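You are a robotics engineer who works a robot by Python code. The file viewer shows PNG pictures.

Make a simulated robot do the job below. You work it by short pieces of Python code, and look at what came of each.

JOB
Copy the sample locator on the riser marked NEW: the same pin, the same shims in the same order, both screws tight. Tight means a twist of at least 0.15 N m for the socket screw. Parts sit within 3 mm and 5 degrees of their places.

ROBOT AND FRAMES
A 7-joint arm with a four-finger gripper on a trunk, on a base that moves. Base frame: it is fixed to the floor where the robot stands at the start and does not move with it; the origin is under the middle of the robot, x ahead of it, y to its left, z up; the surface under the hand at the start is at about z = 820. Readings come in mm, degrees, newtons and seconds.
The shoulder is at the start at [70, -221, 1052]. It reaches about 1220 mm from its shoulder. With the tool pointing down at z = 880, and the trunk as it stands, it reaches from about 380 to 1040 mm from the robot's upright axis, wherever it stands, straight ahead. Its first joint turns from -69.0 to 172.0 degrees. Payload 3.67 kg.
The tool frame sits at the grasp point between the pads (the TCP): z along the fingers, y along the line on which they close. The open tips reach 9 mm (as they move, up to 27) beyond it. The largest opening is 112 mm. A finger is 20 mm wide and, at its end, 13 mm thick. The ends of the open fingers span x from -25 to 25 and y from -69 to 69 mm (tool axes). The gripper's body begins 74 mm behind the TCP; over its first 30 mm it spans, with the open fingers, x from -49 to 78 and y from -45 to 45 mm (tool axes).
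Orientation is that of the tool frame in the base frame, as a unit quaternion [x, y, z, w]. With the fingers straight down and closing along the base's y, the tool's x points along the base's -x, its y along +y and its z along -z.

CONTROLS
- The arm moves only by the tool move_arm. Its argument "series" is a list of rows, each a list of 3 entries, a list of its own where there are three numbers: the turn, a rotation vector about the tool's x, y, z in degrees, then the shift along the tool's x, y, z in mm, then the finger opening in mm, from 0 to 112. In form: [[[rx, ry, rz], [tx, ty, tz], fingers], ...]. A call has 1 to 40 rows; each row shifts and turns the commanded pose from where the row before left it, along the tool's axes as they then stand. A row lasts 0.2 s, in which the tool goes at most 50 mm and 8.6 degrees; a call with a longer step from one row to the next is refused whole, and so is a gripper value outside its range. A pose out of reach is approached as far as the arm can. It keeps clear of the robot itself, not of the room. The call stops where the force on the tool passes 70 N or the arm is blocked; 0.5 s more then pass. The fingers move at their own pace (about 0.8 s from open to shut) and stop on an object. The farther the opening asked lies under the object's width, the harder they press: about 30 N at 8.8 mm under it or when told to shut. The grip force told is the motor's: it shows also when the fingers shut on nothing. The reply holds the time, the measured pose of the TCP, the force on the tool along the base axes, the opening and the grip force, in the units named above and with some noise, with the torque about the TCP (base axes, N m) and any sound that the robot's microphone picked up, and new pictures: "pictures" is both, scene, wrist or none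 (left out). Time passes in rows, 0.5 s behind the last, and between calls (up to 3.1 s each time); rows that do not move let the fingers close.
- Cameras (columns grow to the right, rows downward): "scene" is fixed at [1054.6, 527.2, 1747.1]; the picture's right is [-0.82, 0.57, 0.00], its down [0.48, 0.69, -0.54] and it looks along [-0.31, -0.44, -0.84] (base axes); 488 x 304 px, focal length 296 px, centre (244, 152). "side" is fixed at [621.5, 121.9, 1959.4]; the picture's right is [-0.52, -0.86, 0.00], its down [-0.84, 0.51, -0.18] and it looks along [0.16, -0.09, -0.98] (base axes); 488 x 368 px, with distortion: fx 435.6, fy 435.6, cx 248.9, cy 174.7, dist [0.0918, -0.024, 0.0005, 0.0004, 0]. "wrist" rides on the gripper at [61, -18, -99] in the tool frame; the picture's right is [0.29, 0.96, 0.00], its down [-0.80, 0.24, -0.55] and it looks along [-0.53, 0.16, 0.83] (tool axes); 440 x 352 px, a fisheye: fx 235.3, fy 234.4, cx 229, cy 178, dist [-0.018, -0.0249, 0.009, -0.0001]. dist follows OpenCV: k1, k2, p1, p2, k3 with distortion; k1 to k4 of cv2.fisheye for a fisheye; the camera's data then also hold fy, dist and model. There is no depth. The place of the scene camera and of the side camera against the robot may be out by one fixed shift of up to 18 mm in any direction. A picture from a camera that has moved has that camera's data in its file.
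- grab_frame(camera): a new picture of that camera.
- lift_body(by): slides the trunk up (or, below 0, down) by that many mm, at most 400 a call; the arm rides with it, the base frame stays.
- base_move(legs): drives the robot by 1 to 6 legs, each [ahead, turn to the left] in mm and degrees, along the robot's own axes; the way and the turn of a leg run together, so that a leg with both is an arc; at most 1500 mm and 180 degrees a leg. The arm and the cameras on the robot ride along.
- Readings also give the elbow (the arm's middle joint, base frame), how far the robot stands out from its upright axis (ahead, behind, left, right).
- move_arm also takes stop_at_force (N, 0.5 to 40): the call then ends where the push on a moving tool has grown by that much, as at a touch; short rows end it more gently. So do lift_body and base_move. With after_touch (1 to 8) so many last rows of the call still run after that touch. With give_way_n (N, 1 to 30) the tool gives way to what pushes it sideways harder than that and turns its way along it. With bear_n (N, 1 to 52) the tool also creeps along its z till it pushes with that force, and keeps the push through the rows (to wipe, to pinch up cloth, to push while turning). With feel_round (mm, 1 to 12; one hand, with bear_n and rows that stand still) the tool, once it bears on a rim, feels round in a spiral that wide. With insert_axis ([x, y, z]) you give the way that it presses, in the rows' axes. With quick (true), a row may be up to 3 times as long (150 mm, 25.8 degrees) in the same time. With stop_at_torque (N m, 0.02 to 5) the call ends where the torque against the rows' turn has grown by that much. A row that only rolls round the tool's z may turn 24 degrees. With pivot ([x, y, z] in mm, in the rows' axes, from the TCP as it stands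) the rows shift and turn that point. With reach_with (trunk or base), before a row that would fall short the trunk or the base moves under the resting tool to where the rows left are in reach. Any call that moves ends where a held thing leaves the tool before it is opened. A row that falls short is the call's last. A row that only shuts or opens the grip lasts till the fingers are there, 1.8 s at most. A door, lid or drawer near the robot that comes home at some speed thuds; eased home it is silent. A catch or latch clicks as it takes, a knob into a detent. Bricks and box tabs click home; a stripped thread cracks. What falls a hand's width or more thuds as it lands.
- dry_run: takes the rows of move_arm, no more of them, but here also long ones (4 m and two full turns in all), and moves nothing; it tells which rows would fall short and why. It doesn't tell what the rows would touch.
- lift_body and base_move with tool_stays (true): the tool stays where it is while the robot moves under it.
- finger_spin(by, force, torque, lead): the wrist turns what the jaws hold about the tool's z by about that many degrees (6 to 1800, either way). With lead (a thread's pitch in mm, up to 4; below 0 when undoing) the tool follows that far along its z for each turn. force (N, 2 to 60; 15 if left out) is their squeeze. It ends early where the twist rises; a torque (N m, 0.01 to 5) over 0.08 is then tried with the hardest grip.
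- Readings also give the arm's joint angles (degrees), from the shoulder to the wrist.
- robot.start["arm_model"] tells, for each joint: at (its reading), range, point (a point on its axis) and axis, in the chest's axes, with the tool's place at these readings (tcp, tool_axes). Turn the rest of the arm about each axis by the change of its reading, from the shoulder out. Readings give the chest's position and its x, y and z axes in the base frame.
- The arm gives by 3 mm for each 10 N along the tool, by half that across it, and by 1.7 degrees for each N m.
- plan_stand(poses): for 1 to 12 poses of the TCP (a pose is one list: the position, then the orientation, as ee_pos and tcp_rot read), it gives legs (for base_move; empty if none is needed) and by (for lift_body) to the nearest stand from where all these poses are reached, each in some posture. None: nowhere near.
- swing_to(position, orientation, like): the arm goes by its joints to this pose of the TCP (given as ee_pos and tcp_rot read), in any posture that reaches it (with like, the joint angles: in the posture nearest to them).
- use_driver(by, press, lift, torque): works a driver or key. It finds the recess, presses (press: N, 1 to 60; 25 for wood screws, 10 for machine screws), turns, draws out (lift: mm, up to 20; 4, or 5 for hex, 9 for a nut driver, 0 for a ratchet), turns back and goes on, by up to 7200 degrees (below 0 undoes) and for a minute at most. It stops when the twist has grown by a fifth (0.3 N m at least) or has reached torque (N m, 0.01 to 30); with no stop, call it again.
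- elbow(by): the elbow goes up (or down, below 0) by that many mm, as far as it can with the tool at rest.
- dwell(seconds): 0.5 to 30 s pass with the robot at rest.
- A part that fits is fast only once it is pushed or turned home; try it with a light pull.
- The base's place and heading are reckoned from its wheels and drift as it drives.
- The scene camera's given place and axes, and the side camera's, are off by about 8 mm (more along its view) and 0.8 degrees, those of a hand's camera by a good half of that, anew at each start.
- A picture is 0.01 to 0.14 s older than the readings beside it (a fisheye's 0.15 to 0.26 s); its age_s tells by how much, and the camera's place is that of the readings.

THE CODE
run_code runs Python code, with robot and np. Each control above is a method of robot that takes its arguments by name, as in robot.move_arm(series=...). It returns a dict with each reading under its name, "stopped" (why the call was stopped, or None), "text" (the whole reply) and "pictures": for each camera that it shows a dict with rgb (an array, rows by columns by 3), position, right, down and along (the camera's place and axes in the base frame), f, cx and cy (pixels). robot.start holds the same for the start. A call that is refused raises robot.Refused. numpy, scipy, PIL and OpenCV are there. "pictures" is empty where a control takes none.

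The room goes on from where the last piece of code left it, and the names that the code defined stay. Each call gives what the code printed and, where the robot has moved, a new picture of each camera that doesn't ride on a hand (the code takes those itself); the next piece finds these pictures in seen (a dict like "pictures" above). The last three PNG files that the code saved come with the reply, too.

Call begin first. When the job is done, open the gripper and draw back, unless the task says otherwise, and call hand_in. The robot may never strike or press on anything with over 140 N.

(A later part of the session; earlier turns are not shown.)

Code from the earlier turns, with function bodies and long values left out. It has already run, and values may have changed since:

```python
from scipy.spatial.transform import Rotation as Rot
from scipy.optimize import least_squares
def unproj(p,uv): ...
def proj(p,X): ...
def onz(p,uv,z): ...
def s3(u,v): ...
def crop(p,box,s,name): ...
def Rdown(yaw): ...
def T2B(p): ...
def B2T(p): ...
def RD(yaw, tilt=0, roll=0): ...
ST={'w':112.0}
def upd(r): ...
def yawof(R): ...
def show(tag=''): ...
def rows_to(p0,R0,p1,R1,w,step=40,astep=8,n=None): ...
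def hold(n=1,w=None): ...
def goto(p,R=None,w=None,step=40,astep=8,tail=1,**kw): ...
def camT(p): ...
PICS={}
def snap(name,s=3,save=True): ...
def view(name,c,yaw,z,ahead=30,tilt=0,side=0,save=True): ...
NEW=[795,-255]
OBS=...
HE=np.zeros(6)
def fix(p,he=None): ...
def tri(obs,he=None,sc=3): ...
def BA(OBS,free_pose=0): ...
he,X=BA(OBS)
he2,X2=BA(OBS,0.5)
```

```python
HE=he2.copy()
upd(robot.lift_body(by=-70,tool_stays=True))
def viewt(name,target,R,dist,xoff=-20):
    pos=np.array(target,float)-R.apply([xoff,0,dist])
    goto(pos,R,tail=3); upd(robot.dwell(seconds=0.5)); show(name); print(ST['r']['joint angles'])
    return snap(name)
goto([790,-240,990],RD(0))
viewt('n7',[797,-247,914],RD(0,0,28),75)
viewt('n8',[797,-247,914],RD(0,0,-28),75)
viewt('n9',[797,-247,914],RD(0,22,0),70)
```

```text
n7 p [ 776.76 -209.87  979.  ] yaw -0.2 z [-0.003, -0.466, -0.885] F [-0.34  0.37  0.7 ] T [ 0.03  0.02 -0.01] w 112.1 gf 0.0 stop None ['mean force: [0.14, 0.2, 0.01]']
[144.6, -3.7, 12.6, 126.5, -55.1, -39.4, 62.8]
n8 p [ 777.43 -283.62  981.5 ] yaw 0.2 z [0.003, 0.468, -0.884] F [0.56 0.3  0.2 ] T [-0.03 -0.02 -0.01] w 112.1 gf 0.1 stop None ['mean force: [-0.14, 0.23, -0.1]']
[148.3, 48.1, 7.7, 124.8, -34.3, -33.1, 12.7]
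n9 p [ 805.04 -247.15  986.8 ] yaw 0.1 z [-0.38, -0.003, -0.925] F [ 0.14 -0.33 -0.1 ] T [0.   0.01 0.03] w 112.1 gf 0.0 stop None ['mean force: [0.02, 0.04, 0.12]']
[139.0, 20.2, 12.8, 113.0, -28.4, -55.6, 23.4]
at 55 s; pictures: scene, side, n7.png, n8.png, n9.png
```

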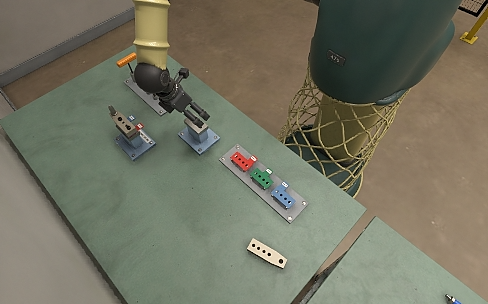

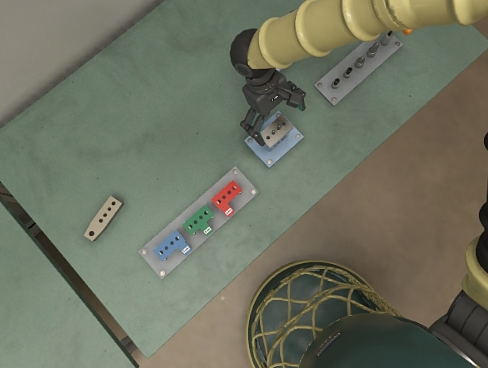

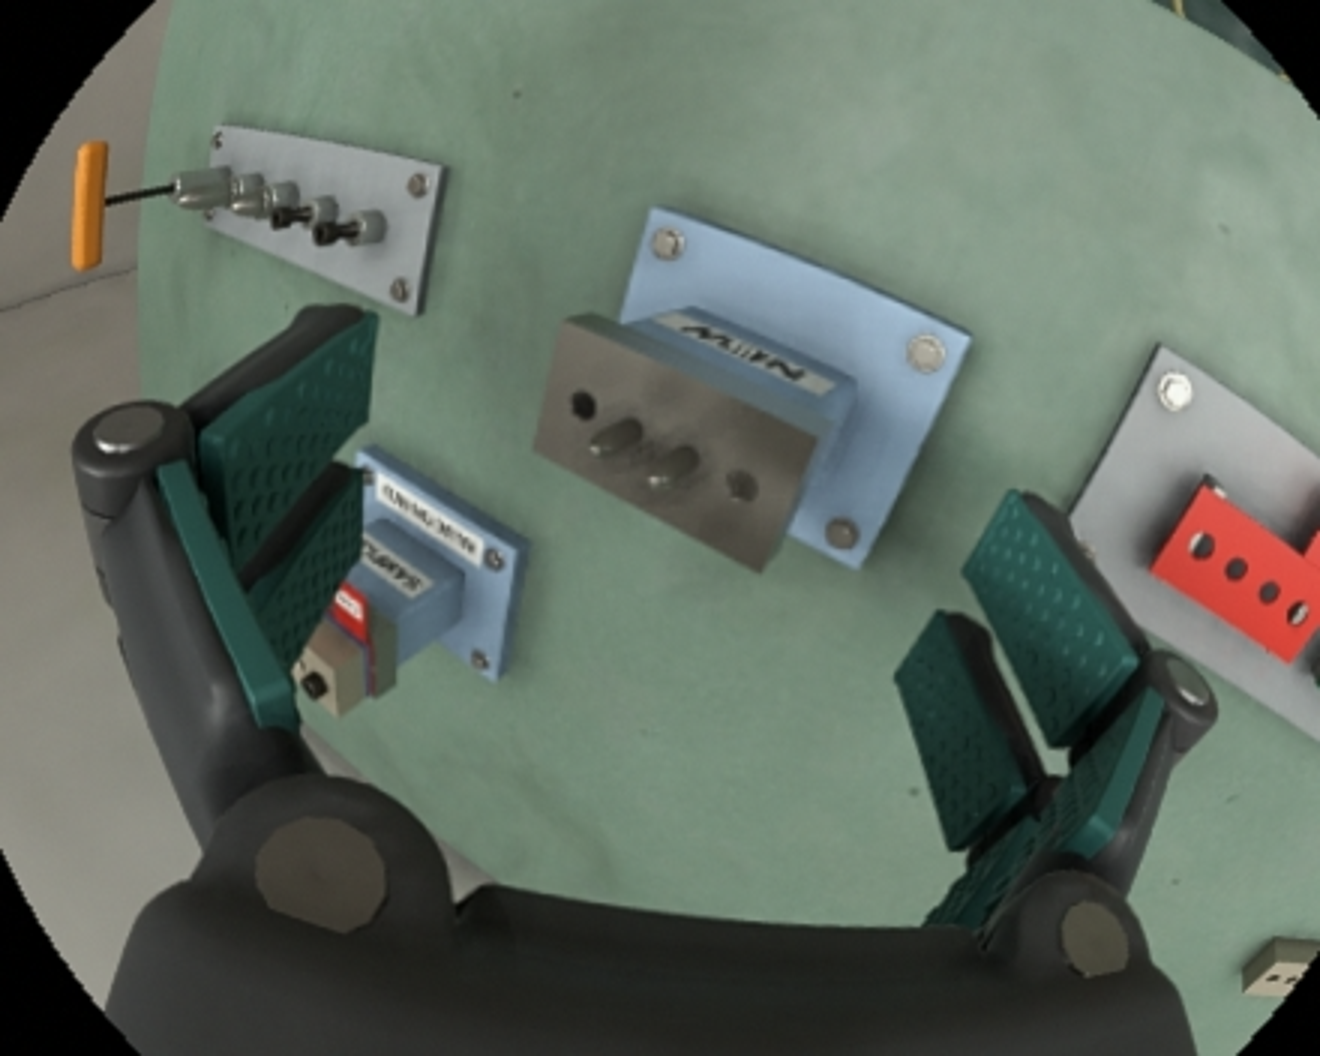

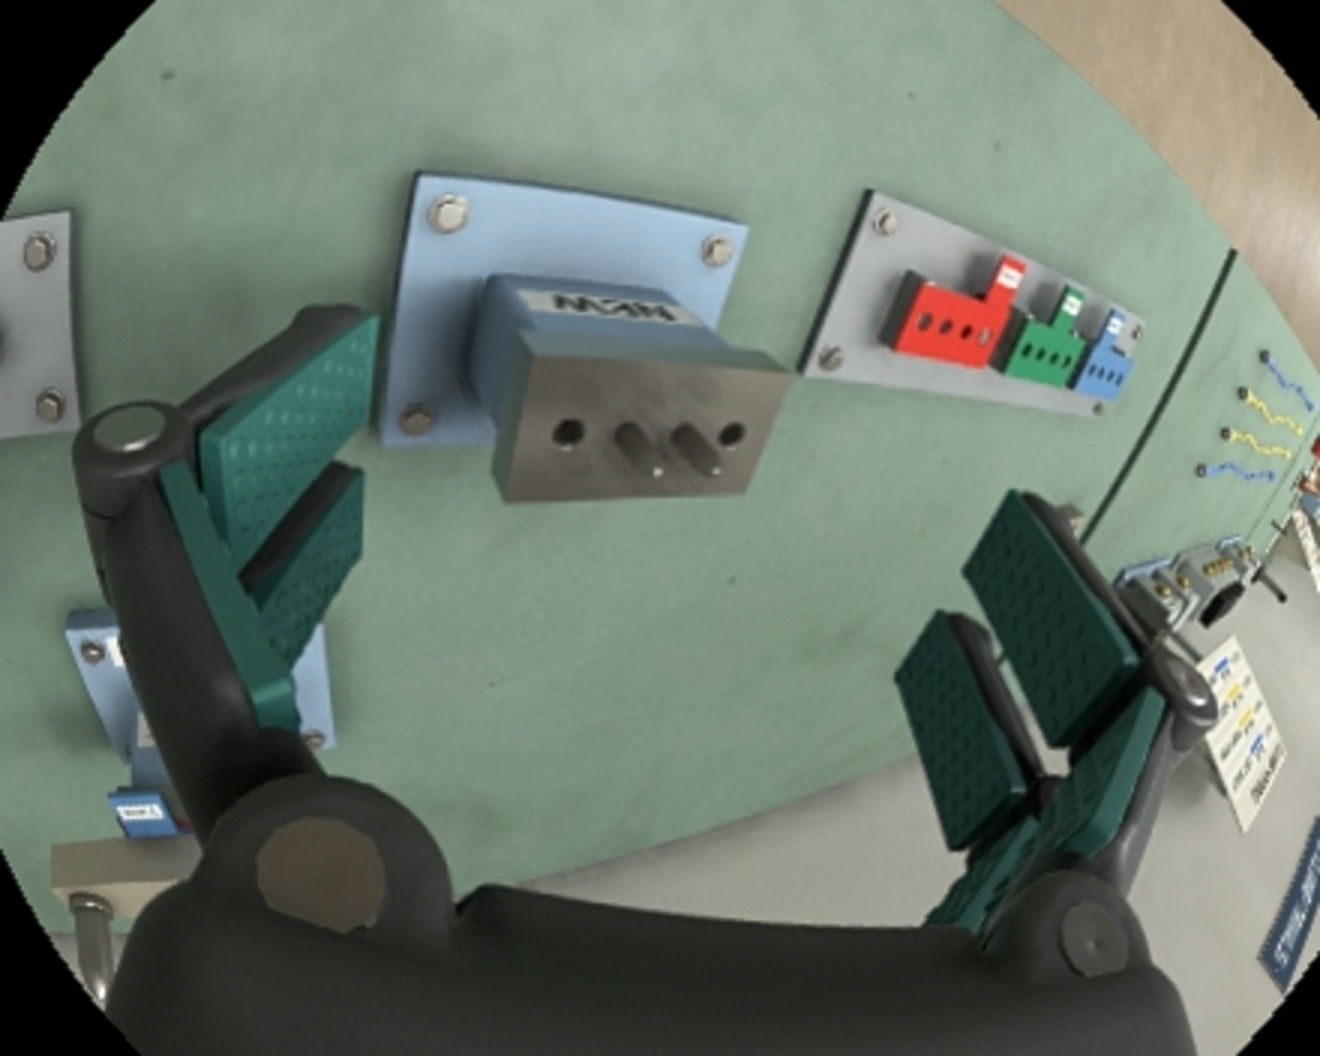

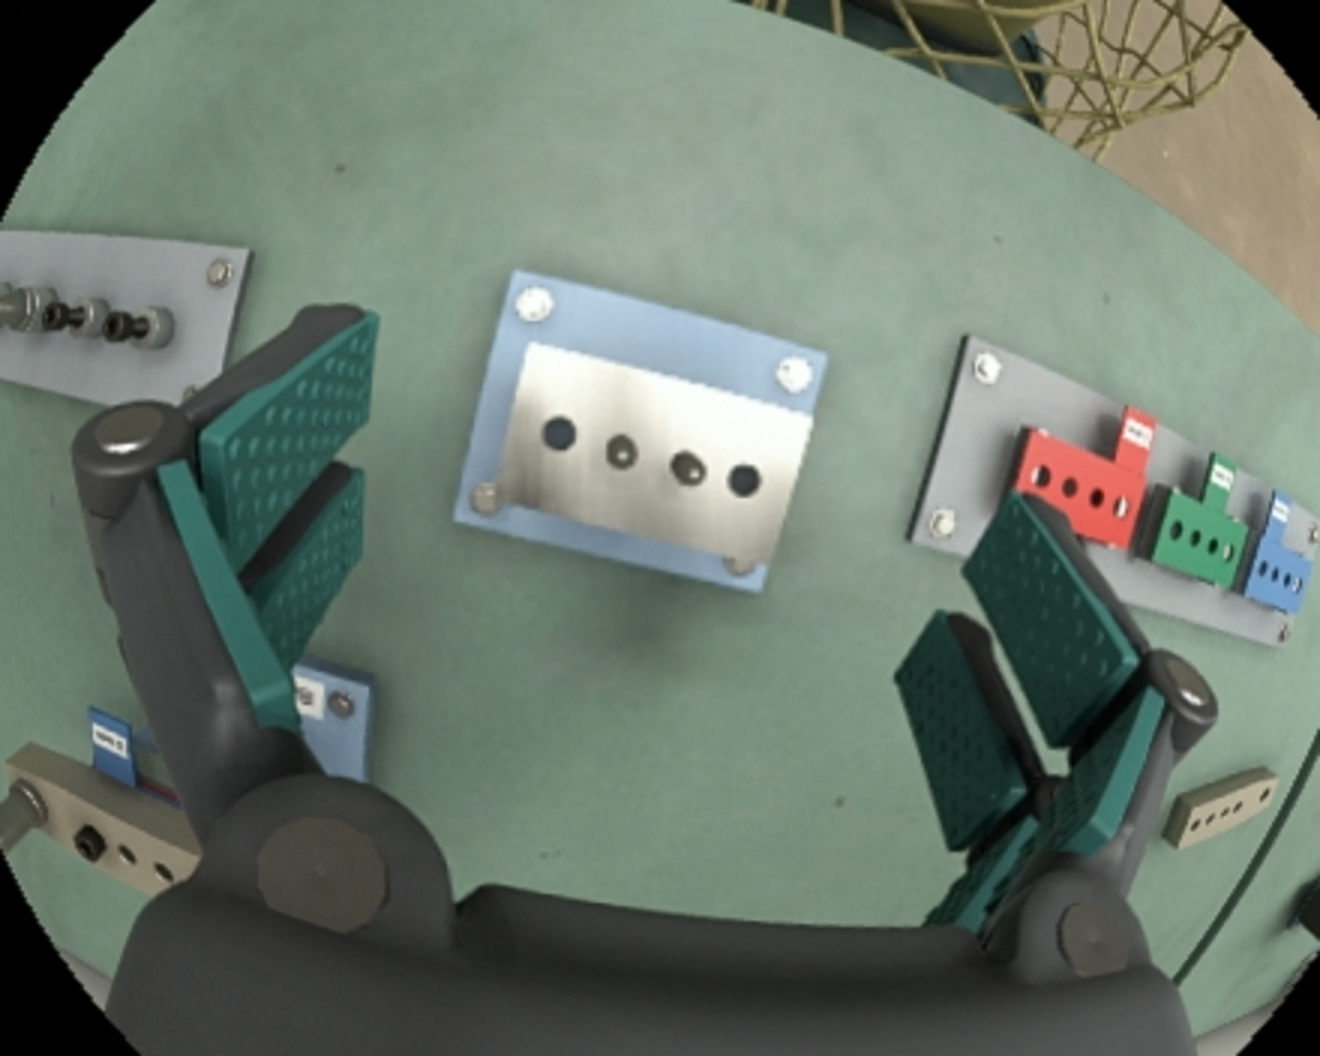

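```python
OBS['n7']=dict(A=(563,321),B=(818,436),C=(762,573),D=(532,449),H1=(583,405),H2=(742,487),a=(652,208),b=(971,337),c=(858,569),ra=(441,166),rd=(416,315),sa=(1161,344),P1=(596,448),P2=(656,481))
OBS['n8']=dict(A=(533,355),B=(791,373),C=(745,493),D=(504,502),H1=(569,433),H2=(733,434),a=(420,175),b=(749,226),d=(383,445),ra=(70,211),sa=(874,191),sd=(805,375),P1=(658,472),P2=(717,472))
OBS['n9']=dict(A=(529,344),B=(813,416),H1=(560,433),H2=(745,480),a=(514,270),b=(827,354),c=(761,592),d=(454,519),ra=(249,250),sa=(970,336),sd=(913,541),P1=(622,454),P2=(690,472))
OBS['n4'].update(P1=(620,556),P2=(655,603)); OBS['n6'].update(P2=(666,512),P1=(645,577)); OBS['n2'].update(P1=(639,544),P2=(717,563))
he,X=BA(OBS,0.5)
for k in X: print(k,X[k])
HE=he.copy()
goto([770,-200,1000],RD(0))
view('r1',[762,-55],0,930,25)
view('r2',[762,40],0,940,40)
view('r3',[762,135],0,930,25)
```

```text
rms 0.3062659480926502 he [ 3.77  0.18  5.45 -0.6  -0.68 -0.15]
n1 [-0.15  0.14] [0.52 0.51]
n2 [-0.38  0.48] [0.28 0.21]
n3 [-0.56  0.38] [0.29 0.45]
n4 [-0.08 -0.02] [0.38 0.35]
n5 [0.74 1.06] [0.36 0.46]
n6 [-0.16  0.18] [0.22 0.26]
k1 [0.51 0.01] [0.32 0.01]
k2 [ 0.33 -0.4 ] [0.02 0.02]
s1 [0.09 0.54] [0.38 0.47]
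s2 [-0.85 -0.53] [0.21 0.44]
n7 [ 0.39 -0.47] [0.57 0.34]
n8 [-0.74 -1.28] [0.22 0.24]
n9 [1.49 0.05] [0.73 0.23]
[[ 0.25 -0.1  -1.28 -0.01  0.02  0.18]
 [-0.09 -0.37 -0.23 -0.03 -0.09 -0.02]
 [-0.27 -0.27 -0.29  0.03 -0.03  0.03]
 [ 0.03 -0.25  0.19  0.01 -0.04 -0.11]
 [-0.39  0.67 -0.24 -0.05 -0.07 -0.04]
 [-0.25 -0.09  0.05 -0.    0.   -0.01]
 [ 0.11  0.24 -0.08 -0.06  0.02 -0.  ]
 [ 0.25  0.1   0.07 -0.01  0.05 -0.03]
 [-0.25  0.25  0.15 -0.05 -0.1  -0.05]
 [ 0.06 -0.63 -0.15  0.1   0.02  0.03]
 [ 0.14 -0.06  0.77 -0.11  0.03 -0.03]
 [ 0.44 -0.26  0.55  0.16  0.1   0.09]
 [ 0.02  1.64  0.22  0.05  0.05 -0.  ]]
A [ 776.97 -286.97  908.05]
B [ 775.89 -207.52  908.48]
C [ 819.31 -206.98  908.69]
D [ 820.19 -286.76  908.54]
H1 [ 798.16 -273.06  908.99]
H2 [ 797.8  -220.87  908.87]
P1 [ 797.73 -256.06  928.96]
P2 [ 797.72 -238.14  928.95]
a [ 749.3  -309.67  831.84]
b [ 748.1  -185.13  831.54]
c [ 846.55 -184.14  832.44]
d [ 847.87 -308.99  832.  ]
ra [ 760.06 -430.28  824.34]
rd [ 838.28 -429.02  824.79]
sa [ 718.18 -123.66  824.34]
sd [ 811.3  -123.07  825.31]
r1 p [738.47 -57.03 931.  ] yaw -0.4 z [0.006, -0.001, -1.0] F [ 0.02  0.1  -0.8 ] T [-0.   -0.01  0.  ] w 112.1 gf 0.1 stop None ['mean force: [-0.16, -0.19, 0.11]']
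[142.6, -5.5, 19.3, 129.6, -29.7, -14.9, 47.9]
r2 p [720.92  39.79 939.8 ] yaw 0.2 z [0.001, 0.006, -1.0] F [-0.09  0.63 -0.2 ] T [ 0.02 -0.02  0.02] w 112.1 gf 0.0 stop None ['mean force: [0.26, -0.14, 0.22]']
[143.6, -11.2, 28.5, 126.2, -26.5, -18.4, 54.6]
r3 p [737.39 137.42 928.3 ] yaw -0.1 z [-0.004, 0.0, -1.0] F [-0.6   0.62  0.7 ] T [-0.01  0.01  0.  ] w 112.1 gf 0.1 stop None ['mean force: [0.21, -0.1, -0.14]']
[139.1, -15.3, 35.3, 116.5, -30.4, -25.0, 64.3]
at 62 s; pictures: scene, side, r1.png, r2.png, r3.png
```

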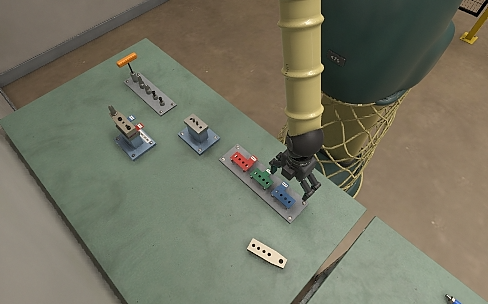

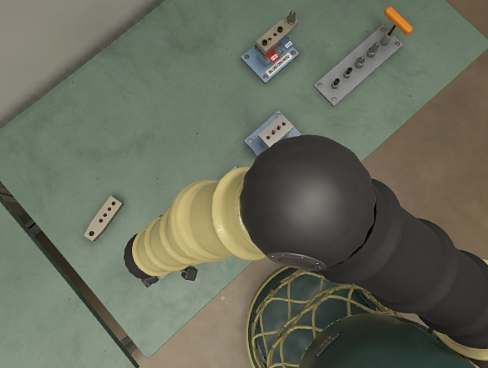

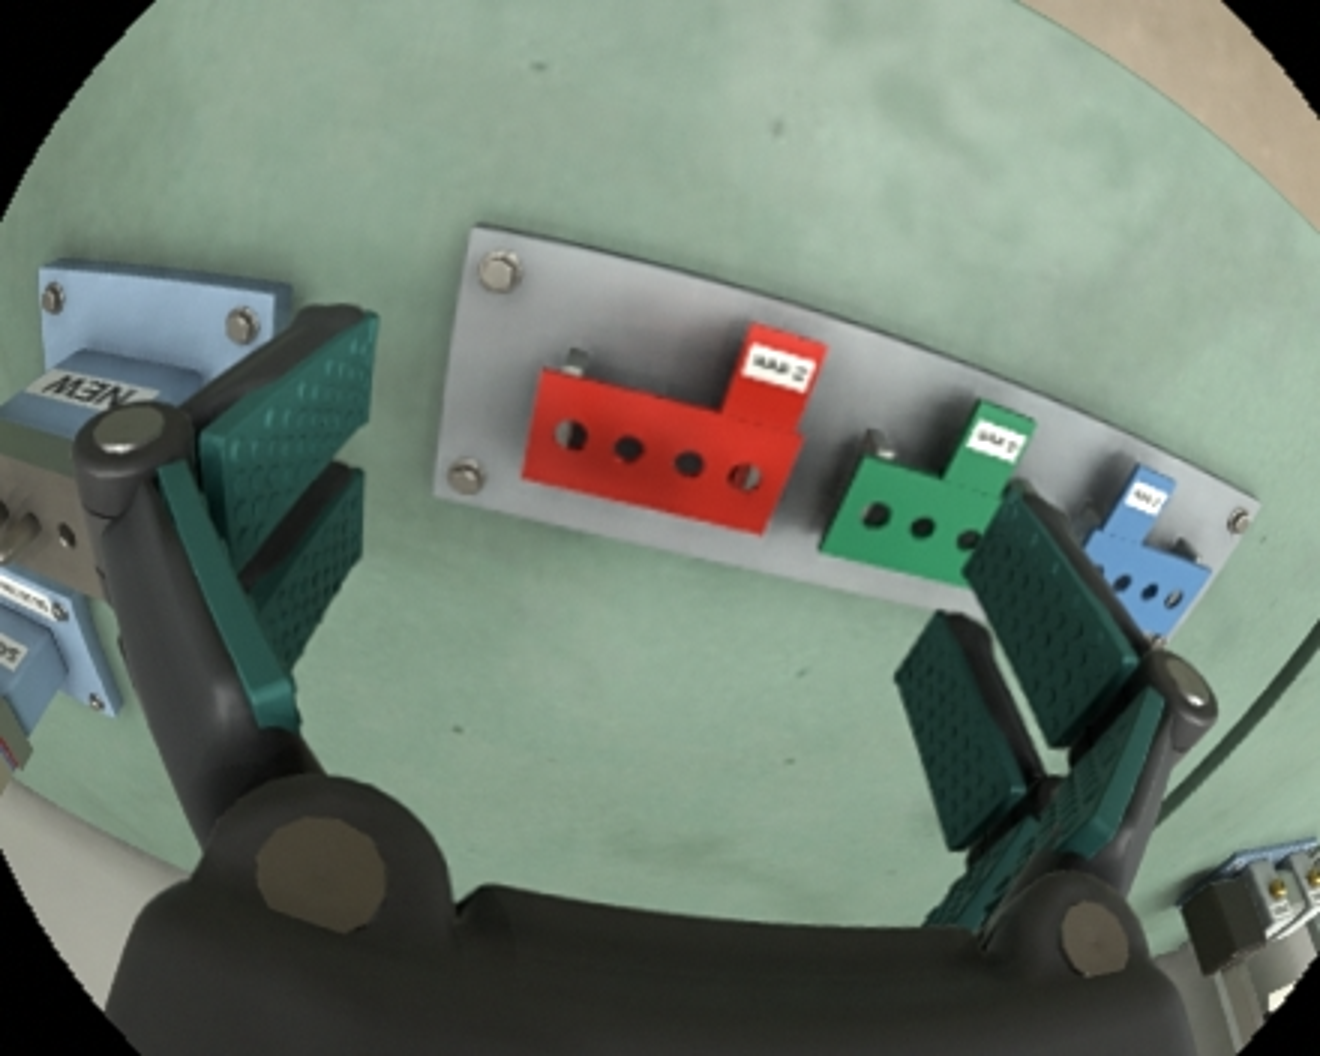

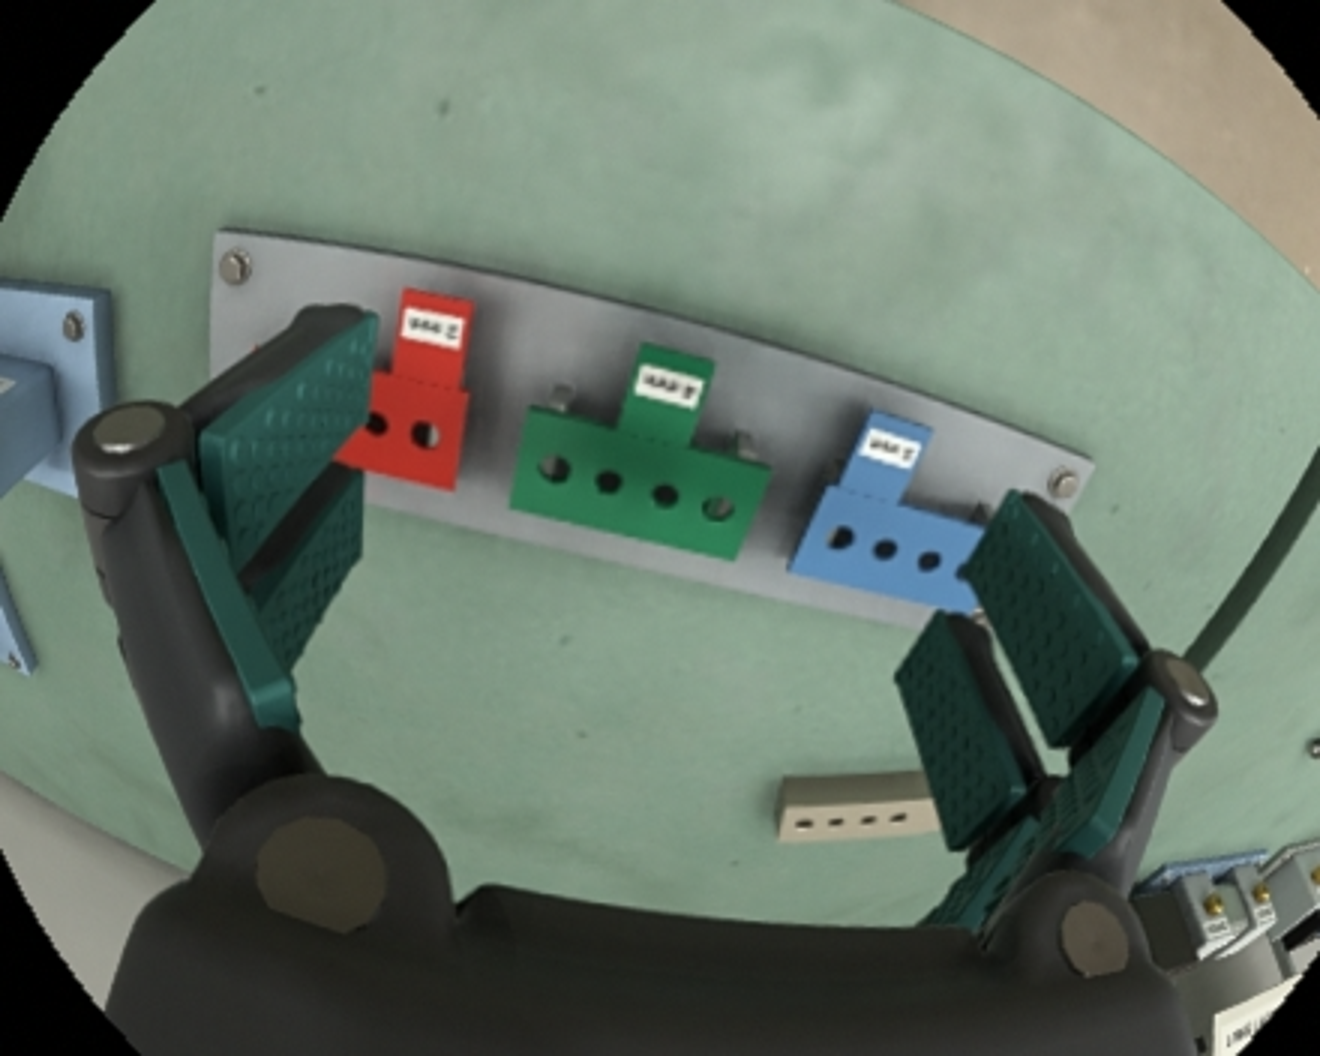

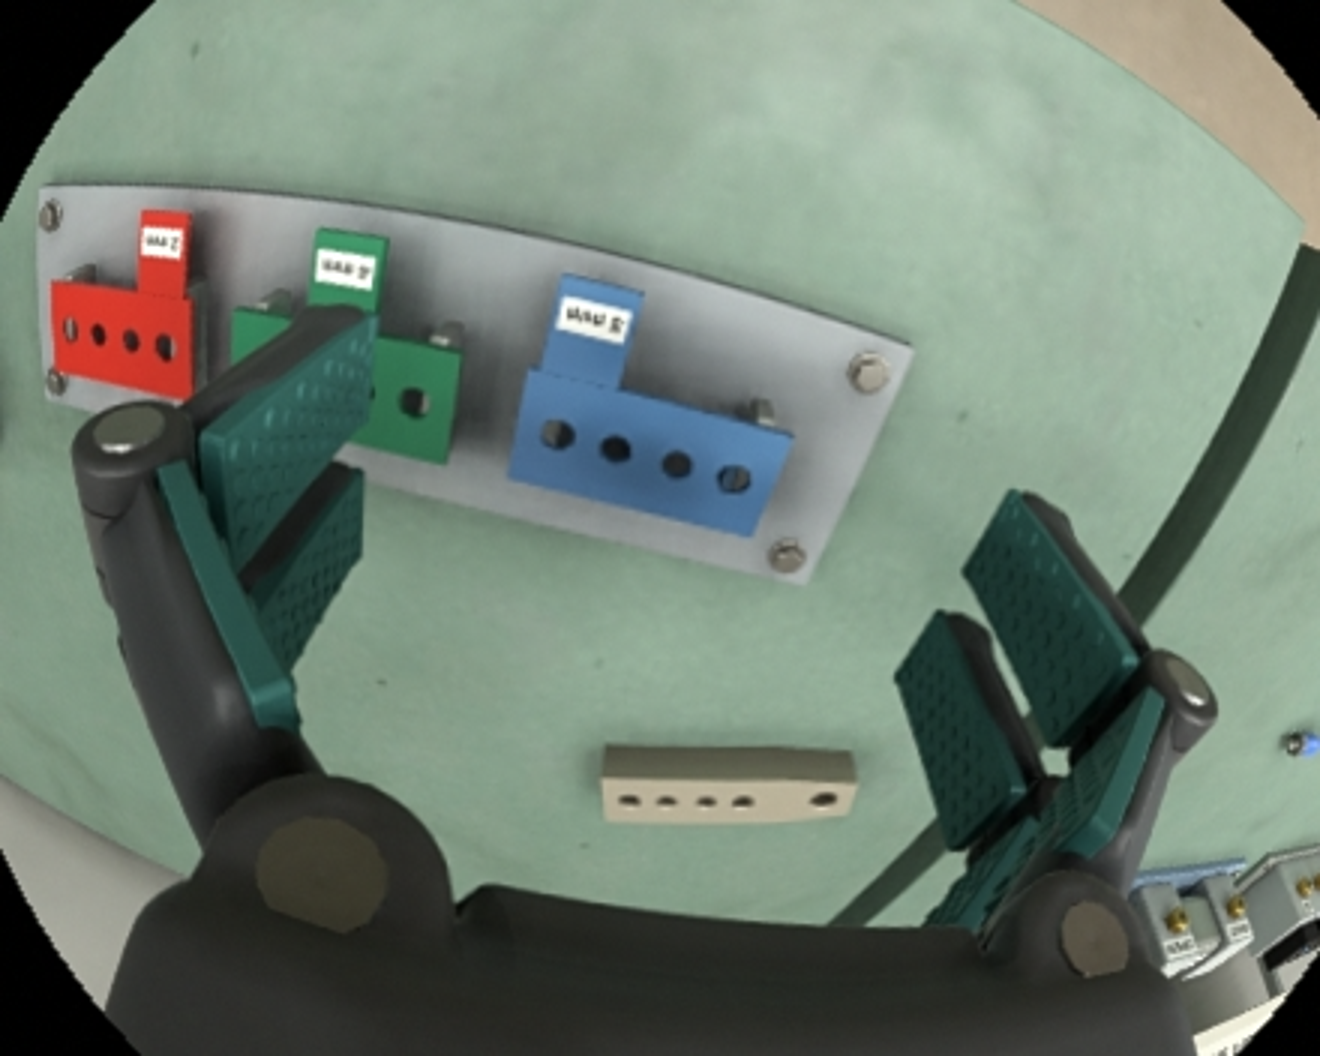

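```python
def T3(name,**obs):
    x=tri(list(obs.items())); e=[np.linalg.norm(proj(fix(PICS[v]),x)[0]-s3(*uv)) for v,uv in obs.items()]
    print(name,x,np.round(e,1)); return x
T3('red c1',r1=(543,369),r3=(54,281),n5=(1038,92),n7=(1203,487))
T3('red c2',r1=(802,435),r2=(469,392),r3=(194,297),n5=(1191,51))
T3('red c3',r1=(765,535),r2=(454,490),r3=(191,399),n5=(1221,139),n7=(1290,661))
T3('red c4',r1=(523,477),r3=(52,369),n5=(1072,189),n7=(1152,570))
T3('red h1',r1=(571,435),r3=(70,328),n5=(1083,132),n7=(1202,545))
T3('red h2',r1=(628,448),r3=(98,334),n5=(1121,120),n7=(1236,568))
T3('red h3',r1=(689,464),r2=(375,423),r3=(131,341),n5=(1156,109),n7=(1269,592))
T3('red h4',r1=(744,477),r2=(425,435),r3=(165,347),n5=(1187,101),n7=(1298,612))
T3('blue c1',r3=(530,370),r2=(826,487));T3('blue c4',r3=(509,477),r2=(791,568))
T3('blue h2',r3=(615,448),r2=(884,549),r1=(1122,583));T3('blue h3',r3=(677,464),r2=(929,560),r1=(1149,592))
T3('sample pin tip',s1=(417,706),s3=(575,620),k1=(661,885),n2=(64,828))
T3('sample blk c',s1=(756,641),s2=(800,776),s3=(872,568),k1=(850,822))
T3('sample blk nose',s1=(412,576),s2=(361,698),s3=(553,516))
T3('sample screw1',s1=(556,657),s2=(546,797),s3=(691,579));T3('sample screw2',s1=(709,688),s2=(737,829),s3=(830,609))
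T3('long tip',k1=(434,397),k2=(426,526),s1=(205,23),n1=(28,288))
T3('short tip',k1=(553,403),k2=(562,526),s1=(326,21),n1=(102,277))
T3('screw A',k1=(754,449),k2=(795,574),s1=(574,46),s3=(712,33),n2=(93,300),n7=(320,235))
T3('screw B',k1=(653,423),k2=(681,547),s1=(446,29),n2=(30,290),n7=(277,217))
view('b1',[945,215],0,930,25)
view('b2',[945,215],90,930,25)
```

```text
red c1 [749.49 -91.77 843.66] [1.2 0.4 1.4 1.1]
red c2 [748.85 -16.28 842.97] [1.3 1.  0.5 1. ]
red c3 [783.86 -15.99 844.98] [0.8 0.8 0.2 0.8 0.1]
red c4 [783.79 -92.42 846.16] [0.6 0.3 1.3 0.7]
red h1 [766.65 -80.53 844.87] [0.7 0.3 1.  0.7]
red h2 [766.55 -63.42 845.06] [0.8 0.3 0.9 0.6]
red h3 [766.74 -45.13 844.75] [1.  0.4 0.3 1.3 0.6]
red h4 [766.65 -28.09 844.49] [1.2 0.8 0.3 1.  0.4]
blue c1 [748.89  98.81 845.55] [0.3 0.3]
blue c4 [781.94  99.35 847.28] [0.7 0.6]
blue h2 [766.4  127.76 844.63] [0.5 0.8 0.5]
blue h3 [766.74 146.49 843.94] [0.6 1.  0.6]
sample pin tip [ 980.97 -459.38  973.5 ] [0.1 1.1 0.6 0.3]
sample blk c [ 963.74 -357.22  930.93] [1.  1.6 1.  1.2]
sample blk nose [ 975.26 -474.31  927.25] [2.3 0.3 2.2]
sample screw1 [ 981.23 -420.98  939.64] [0.5 0.8 0.2]
sample screw2 [ 979.08 -369.01  941.  ] [0.5 0.2 0.5]
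long tip [ 802.41 -603.24  886.15] [0.4 0.5 1.6 1.5]
short tip [ 801.46 -558.07  867.27] [0.5 0.5 2.  1.2]
screw A [ 800.35 -469.14  863.58] [0.7 0.6 1.1 1.6 1.  0.7]
screw B [ 800.37 -514.58  863.16] [0.7 0.7 0.4 1.3 0.5]
b1 p [919.76 213.77 931.4 ] yaw -0.1 z [0.002, -0.0, -1.0] F [0.09 0.49 0.6 ] T [-0.02  0.03 -0.02] w 112.1 gf 0.1 stop None ['mean force: [0.03, 0.34, -0.59]']
[125.0, -15.5, 34.4, 86.3, -29.4, -43.6, 54.6]
b2 p [945.18 191.26 929.6 ] yaw 90.0 z [0.0, 0.0, -1.0] F [-0.14  0.33  0.  ] T [-0.02  0.05  0.03] w 112.1 gf 0.1 stop None ['mean force: [-0.14, 0.22, 0.13]']
[114.8, -3.0, 48.3, 84.6, -54.4, -54.6, -23.6]
at 68 s; pictures: scene, side, b1.png, b2.png
```

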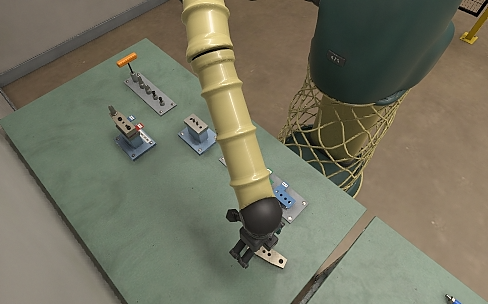

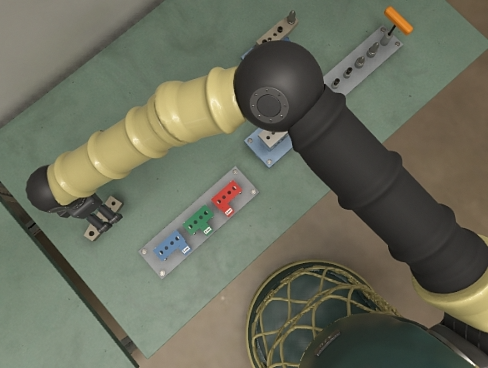

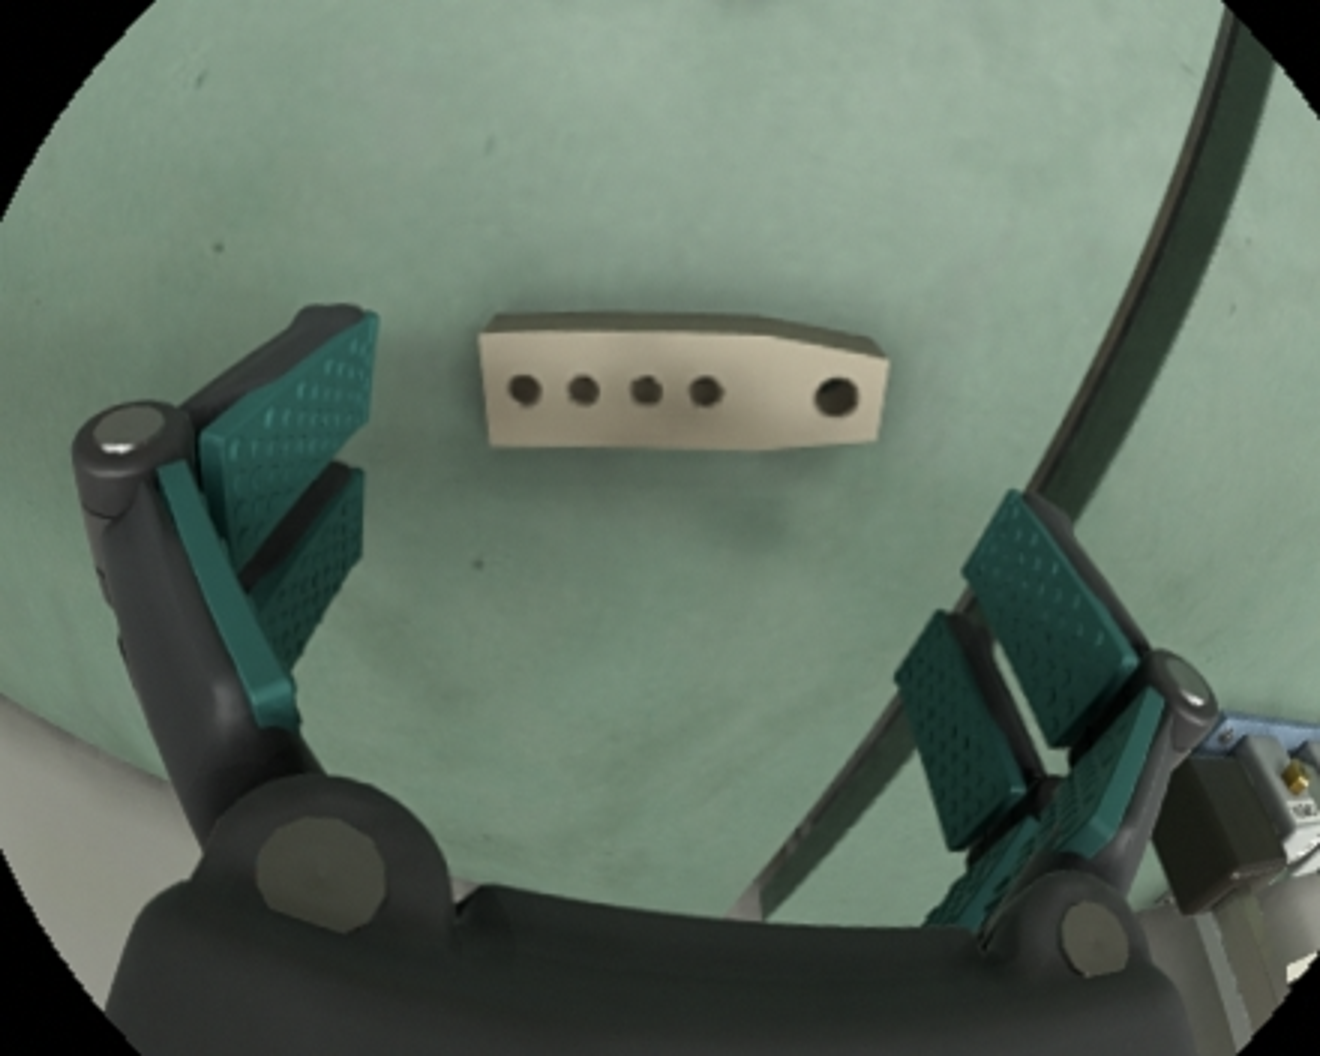

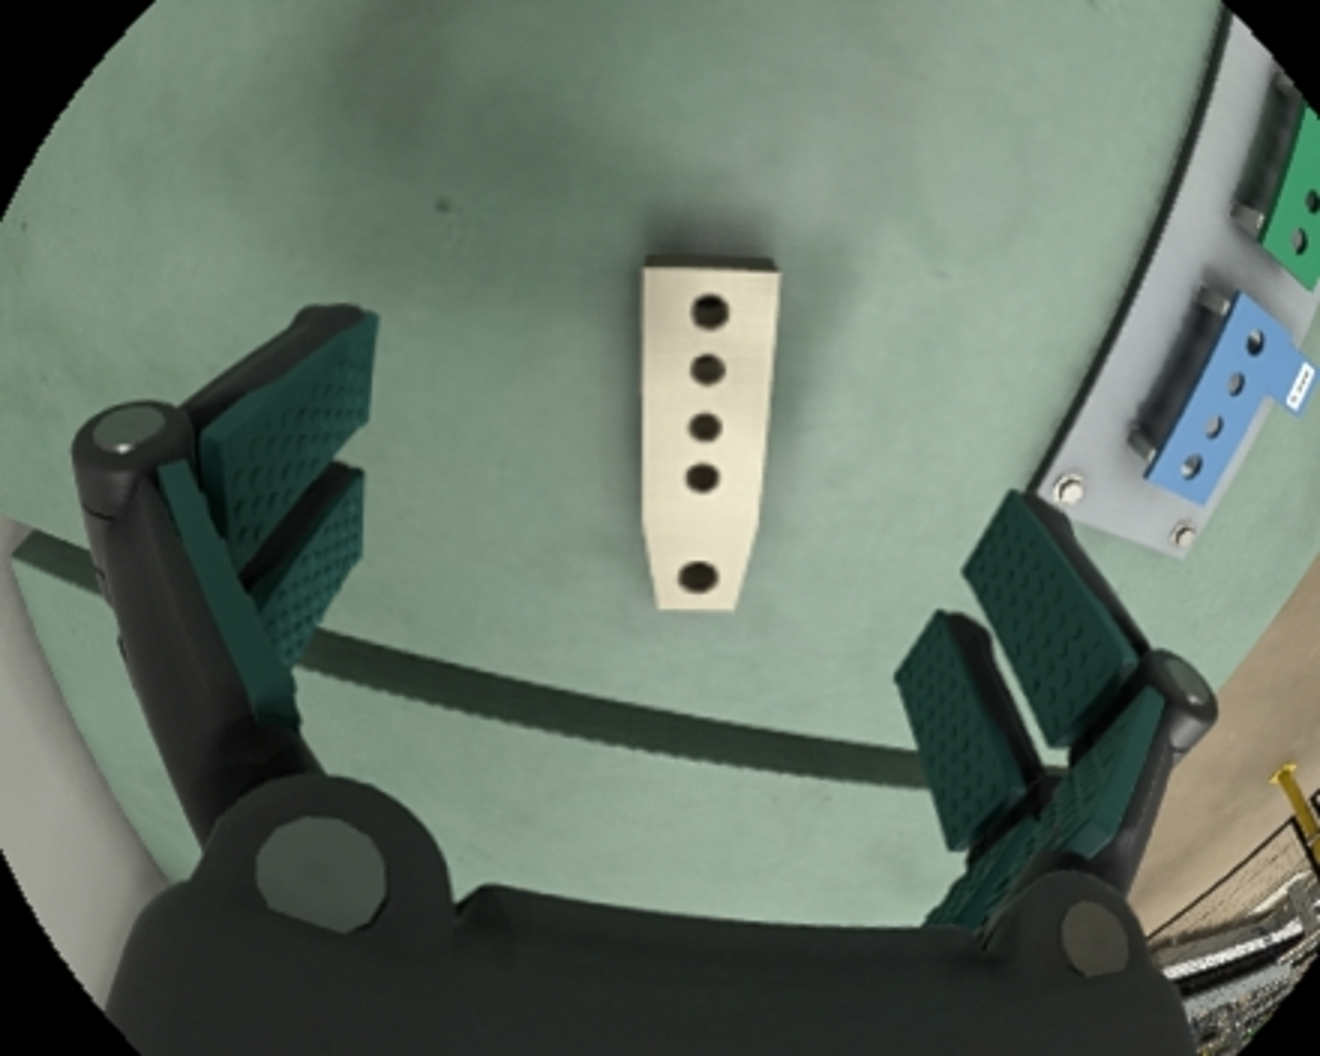

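```python
BL={}
for k,a,b,c in [('h1',(525,390),(710,312),(629,800)),('h2',(583,390),(707,369),(666,801)),('h3',(646,390),(705,427),(706,801)),('h4',(706,391),(702,477),(742,801)),('hp',(836,397),(698,577),(823,799)),
   ('c1',(479,334),(780,272),(602,779)),('c2',(490,446),(642,267),(605,821)),('n1',(889,359),(735,609),(857,783)),('n2',(877,440),(658,609),(853,814))]:
    BL[k]=T3(k,b1=a,b2=b,r3=c)
T3('blk bottom',b1=(495,315),b2=(773,258),r3=(606,745))
T3('speck',b1=(218,247),b2=(443,206),r3=(381,682))
T3('speck',n2=(322,75),n3=(985,86),n1=(426,120),n8=(167,75),n9=(340,168),n7=(517,94),n6=(413,625))
def touch_down(dz,force=3,step=2.0,R=None):
    n=int(np.ceil(dz/step)); 
    d=ST['R'].inv().apply([0,0,-dz/n]).tolist()
    r=upd(robot.move_arm(series=[[[0,0,0],d,float(ST['w'])] for i in range(n)],stop_at_force=force)); return r
goto([900,0,930],RD(0))
TIP={}
for w in (84,74,36,12):
    goto([900,0,865],RD(0),w=w,tail=5); show(w); snap('f%d'%w)
    goto([900,0,853],RD(0),tail=1)
    touch_down(30,3,1.5); show('touch'); upd(robot.dwell(seconds=0.5)); show(); TIP[w]=(ST['p'][2],ST['f'][2])
    goto([900,0,865])
```

```text
h1 [941.62 174.45 839.22] [0.6 0.9 0.1]
h2 [937.32 190.76 839.08] [0.7 0.7 0. ]
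h3 [932.39 208.21 838.95] [0.9 0.7 0.2]
h4 [928.1  224.46 838.8 ] [1.  0.8 0.1]
hp [918.05 261.   838.95] [1.1 0.7 0.2]
c1 [927.59 158.34 840.13] [0.7 0.4 0.3]
c2 [962.34 167.42 839.9 ] [0.7 0.8 0.1]
n1 [901.8 270.8 839.4] [0.9 0.4 0.3]
n2 [926.82 279.57 838.91] [2.1 0.6 1.5]
blk bottom [927.33 158.43 820.91] [0.9 0.1 0.5]
speck [936.82  98.08 866.35] [ 38.1 144.5  48.7]
speck [ 718.58 -399.89  819.74] [0.9 0.4 0.3 1.  1.  0.1 0.6]
84 p [900.11   1.29 866.6 ] yaw -0.1 z [-0.004, -0.004, -1.0] F [-0.29  0.05 -0.1 ] T [-0.01  0.02  0.03] w 84.0 gf 0.0 stop None ['mean force: [0.25, -0.04, -0.25]', "joints allow a turn about the tool's z of: [110.0, -240.0]"]
touch p [900.13  -1.36 839.7 ] yaw -0.1 z [0.004, -0.0, -1.0] F [ 0.57 -0.21  1.6 ] T [ 0.05 -0.03  0.04] w 84.0 gf 0.2 stop stopped in row 10: the force on the tool changed by as much as was asked; the commanded pose now lies on the row's line, as far along as the tool got ["joints allow a turn about the tool's z of: [110.0, -240.0]", "stopped in row 10: the force on the tool changed by as much as was asked; the commanded pose now lies on the row's line, as far along as the tool got"]
 p [900.14  -1.26 839.7 ] yaw -0.1 z [0.004, -0.002, -1.0] F [ 0.46 -0.8   0.5 ] T [0.01 0.01 0.01] w 84.0 gf 0.2 stop None ['mean force: [0.28, 0.17, 1.13]']
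74 p [898.05  -1.58 864.  ] yaw 0.1 z [0.004, -0.002, -1.0] F [ 0.8  -0.05 -0.3 ] T [-0.01  0.04  0.01] w 74.3 gf 0.1 stop None ['mean force: [-0.27, -0.07, 0.02]', "joints allow a turn about the tool's z of: [110.0, -240.0]"]
touch p [900.87  -0.07 842.7 ] yaw 0.2 z [-0.002, 0.002, -1.0] F [ 0.1  -0.02  1.3 ] T [0.02 0.01 0.03] w 74.3 gf 0.1 stop stopped in row 10: the force on the tool changed by as much as was asked; the commanded pose now lies on the row's line, as far along as the tool got ["joints allow a turn about the tool's z of: [110.0, -240.0]", "stopped in row 10: the force on the tool changed by as much as was asked; the commanded pose now lies on the row's line, as far along as the tool got"]
 p [900.89   0.03 842.7 ] yaw 0.2 z [-0.004, 0.002, -1.0] F [-0.24  0.35  1.5 ] T [ 0.01 -0.    0.02] w 74.3 gf 0.4 stop None ['mean force: [0.01, -0.11, 0.85]']
36 p [900.71   0.16 866.  ] yaw 0.2 z [0.008, 0.003, -1.0] F [-0.48 -0.42  0.5 ] T [ 0.02 -0.03 -0.04] w 36.0 gf 0.1 stop None ['mean force: [-0.05, 0.22, 0.05]', "joints allow a turn about the tool's z of: [110.0, -240.0]"]
touch p [900.66  -0.13 847.5 ] yaw 0.2 z [-0.004, 0.002, -1.0] F [ 0.09 -0.63  1.5 ] T [-0.04 -0.04 -0.05] w 36.0 gf 0.5 stop stopped in row 5: the force on the tool changed by as much as was asked; the commanded pose now lies on the row's line, as far along as the tool got ["joints allow a turn about the tool's z of: [110.0, -240.0]", "stopped in row 5: the force on the tool changed by as much as was asked; the commanded pose now lies on the row's line, as far along as the tool got"]
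 p [899.85   1.54 847.4 ] yaw 0.2 z [-0.004, 0.002, -1.0] F [-0.27 -0.36  0.2 ] T [-0.02  0.    0.01] w 36.0 gf 0.2 stop None ['mean force: [0.37, -0.36, 0.52]']
12 p [900.21  -0.36 864.8 ] yaw -0.3 z [-0.0, -0.004, -1.0] F [-0.17 -0.38  0.2 ] T [ 0.03  0.03 -0.01] w 11.8 gf 0.1 stop None ['mean force: [0.12, -0.02, -0.29]', "joints allow a turn about the tool's z of: [100.0, -240.0]"]
touch p [898.87   0.1  846.3 ] yaw 0.3 z [-0.008, 0.005, -1.0] F [-0.23 -0.16  1.  ] T [0. 0. 0.] w 11.8 gf 0.0 stop stopped in row 6: the force on the tool changed by as much as was asked; the commanded pose now lies on the row's line, as far along as the tool got ["joints allow a turn about the tool's z of: [110.0, -240.0]", "stopped in row 6: the force on the tool changed by as much as was asked; the commanded pose now lies on the row's line, as far along as the tool got"]
 p [898.97   0.08 846.3 ] yaw 0.3 z [-0.008, 0.005, -1.0] F [-1.12  0.    1.4 ] T [-0.02 -0.02  0.  ] w 11.8 gf 0.1 stop None ['mean force: [-0.07, -0.05, 0.68]']
at 94 s; pictures: scene, side, f74.png, f36.png, f12.png
```

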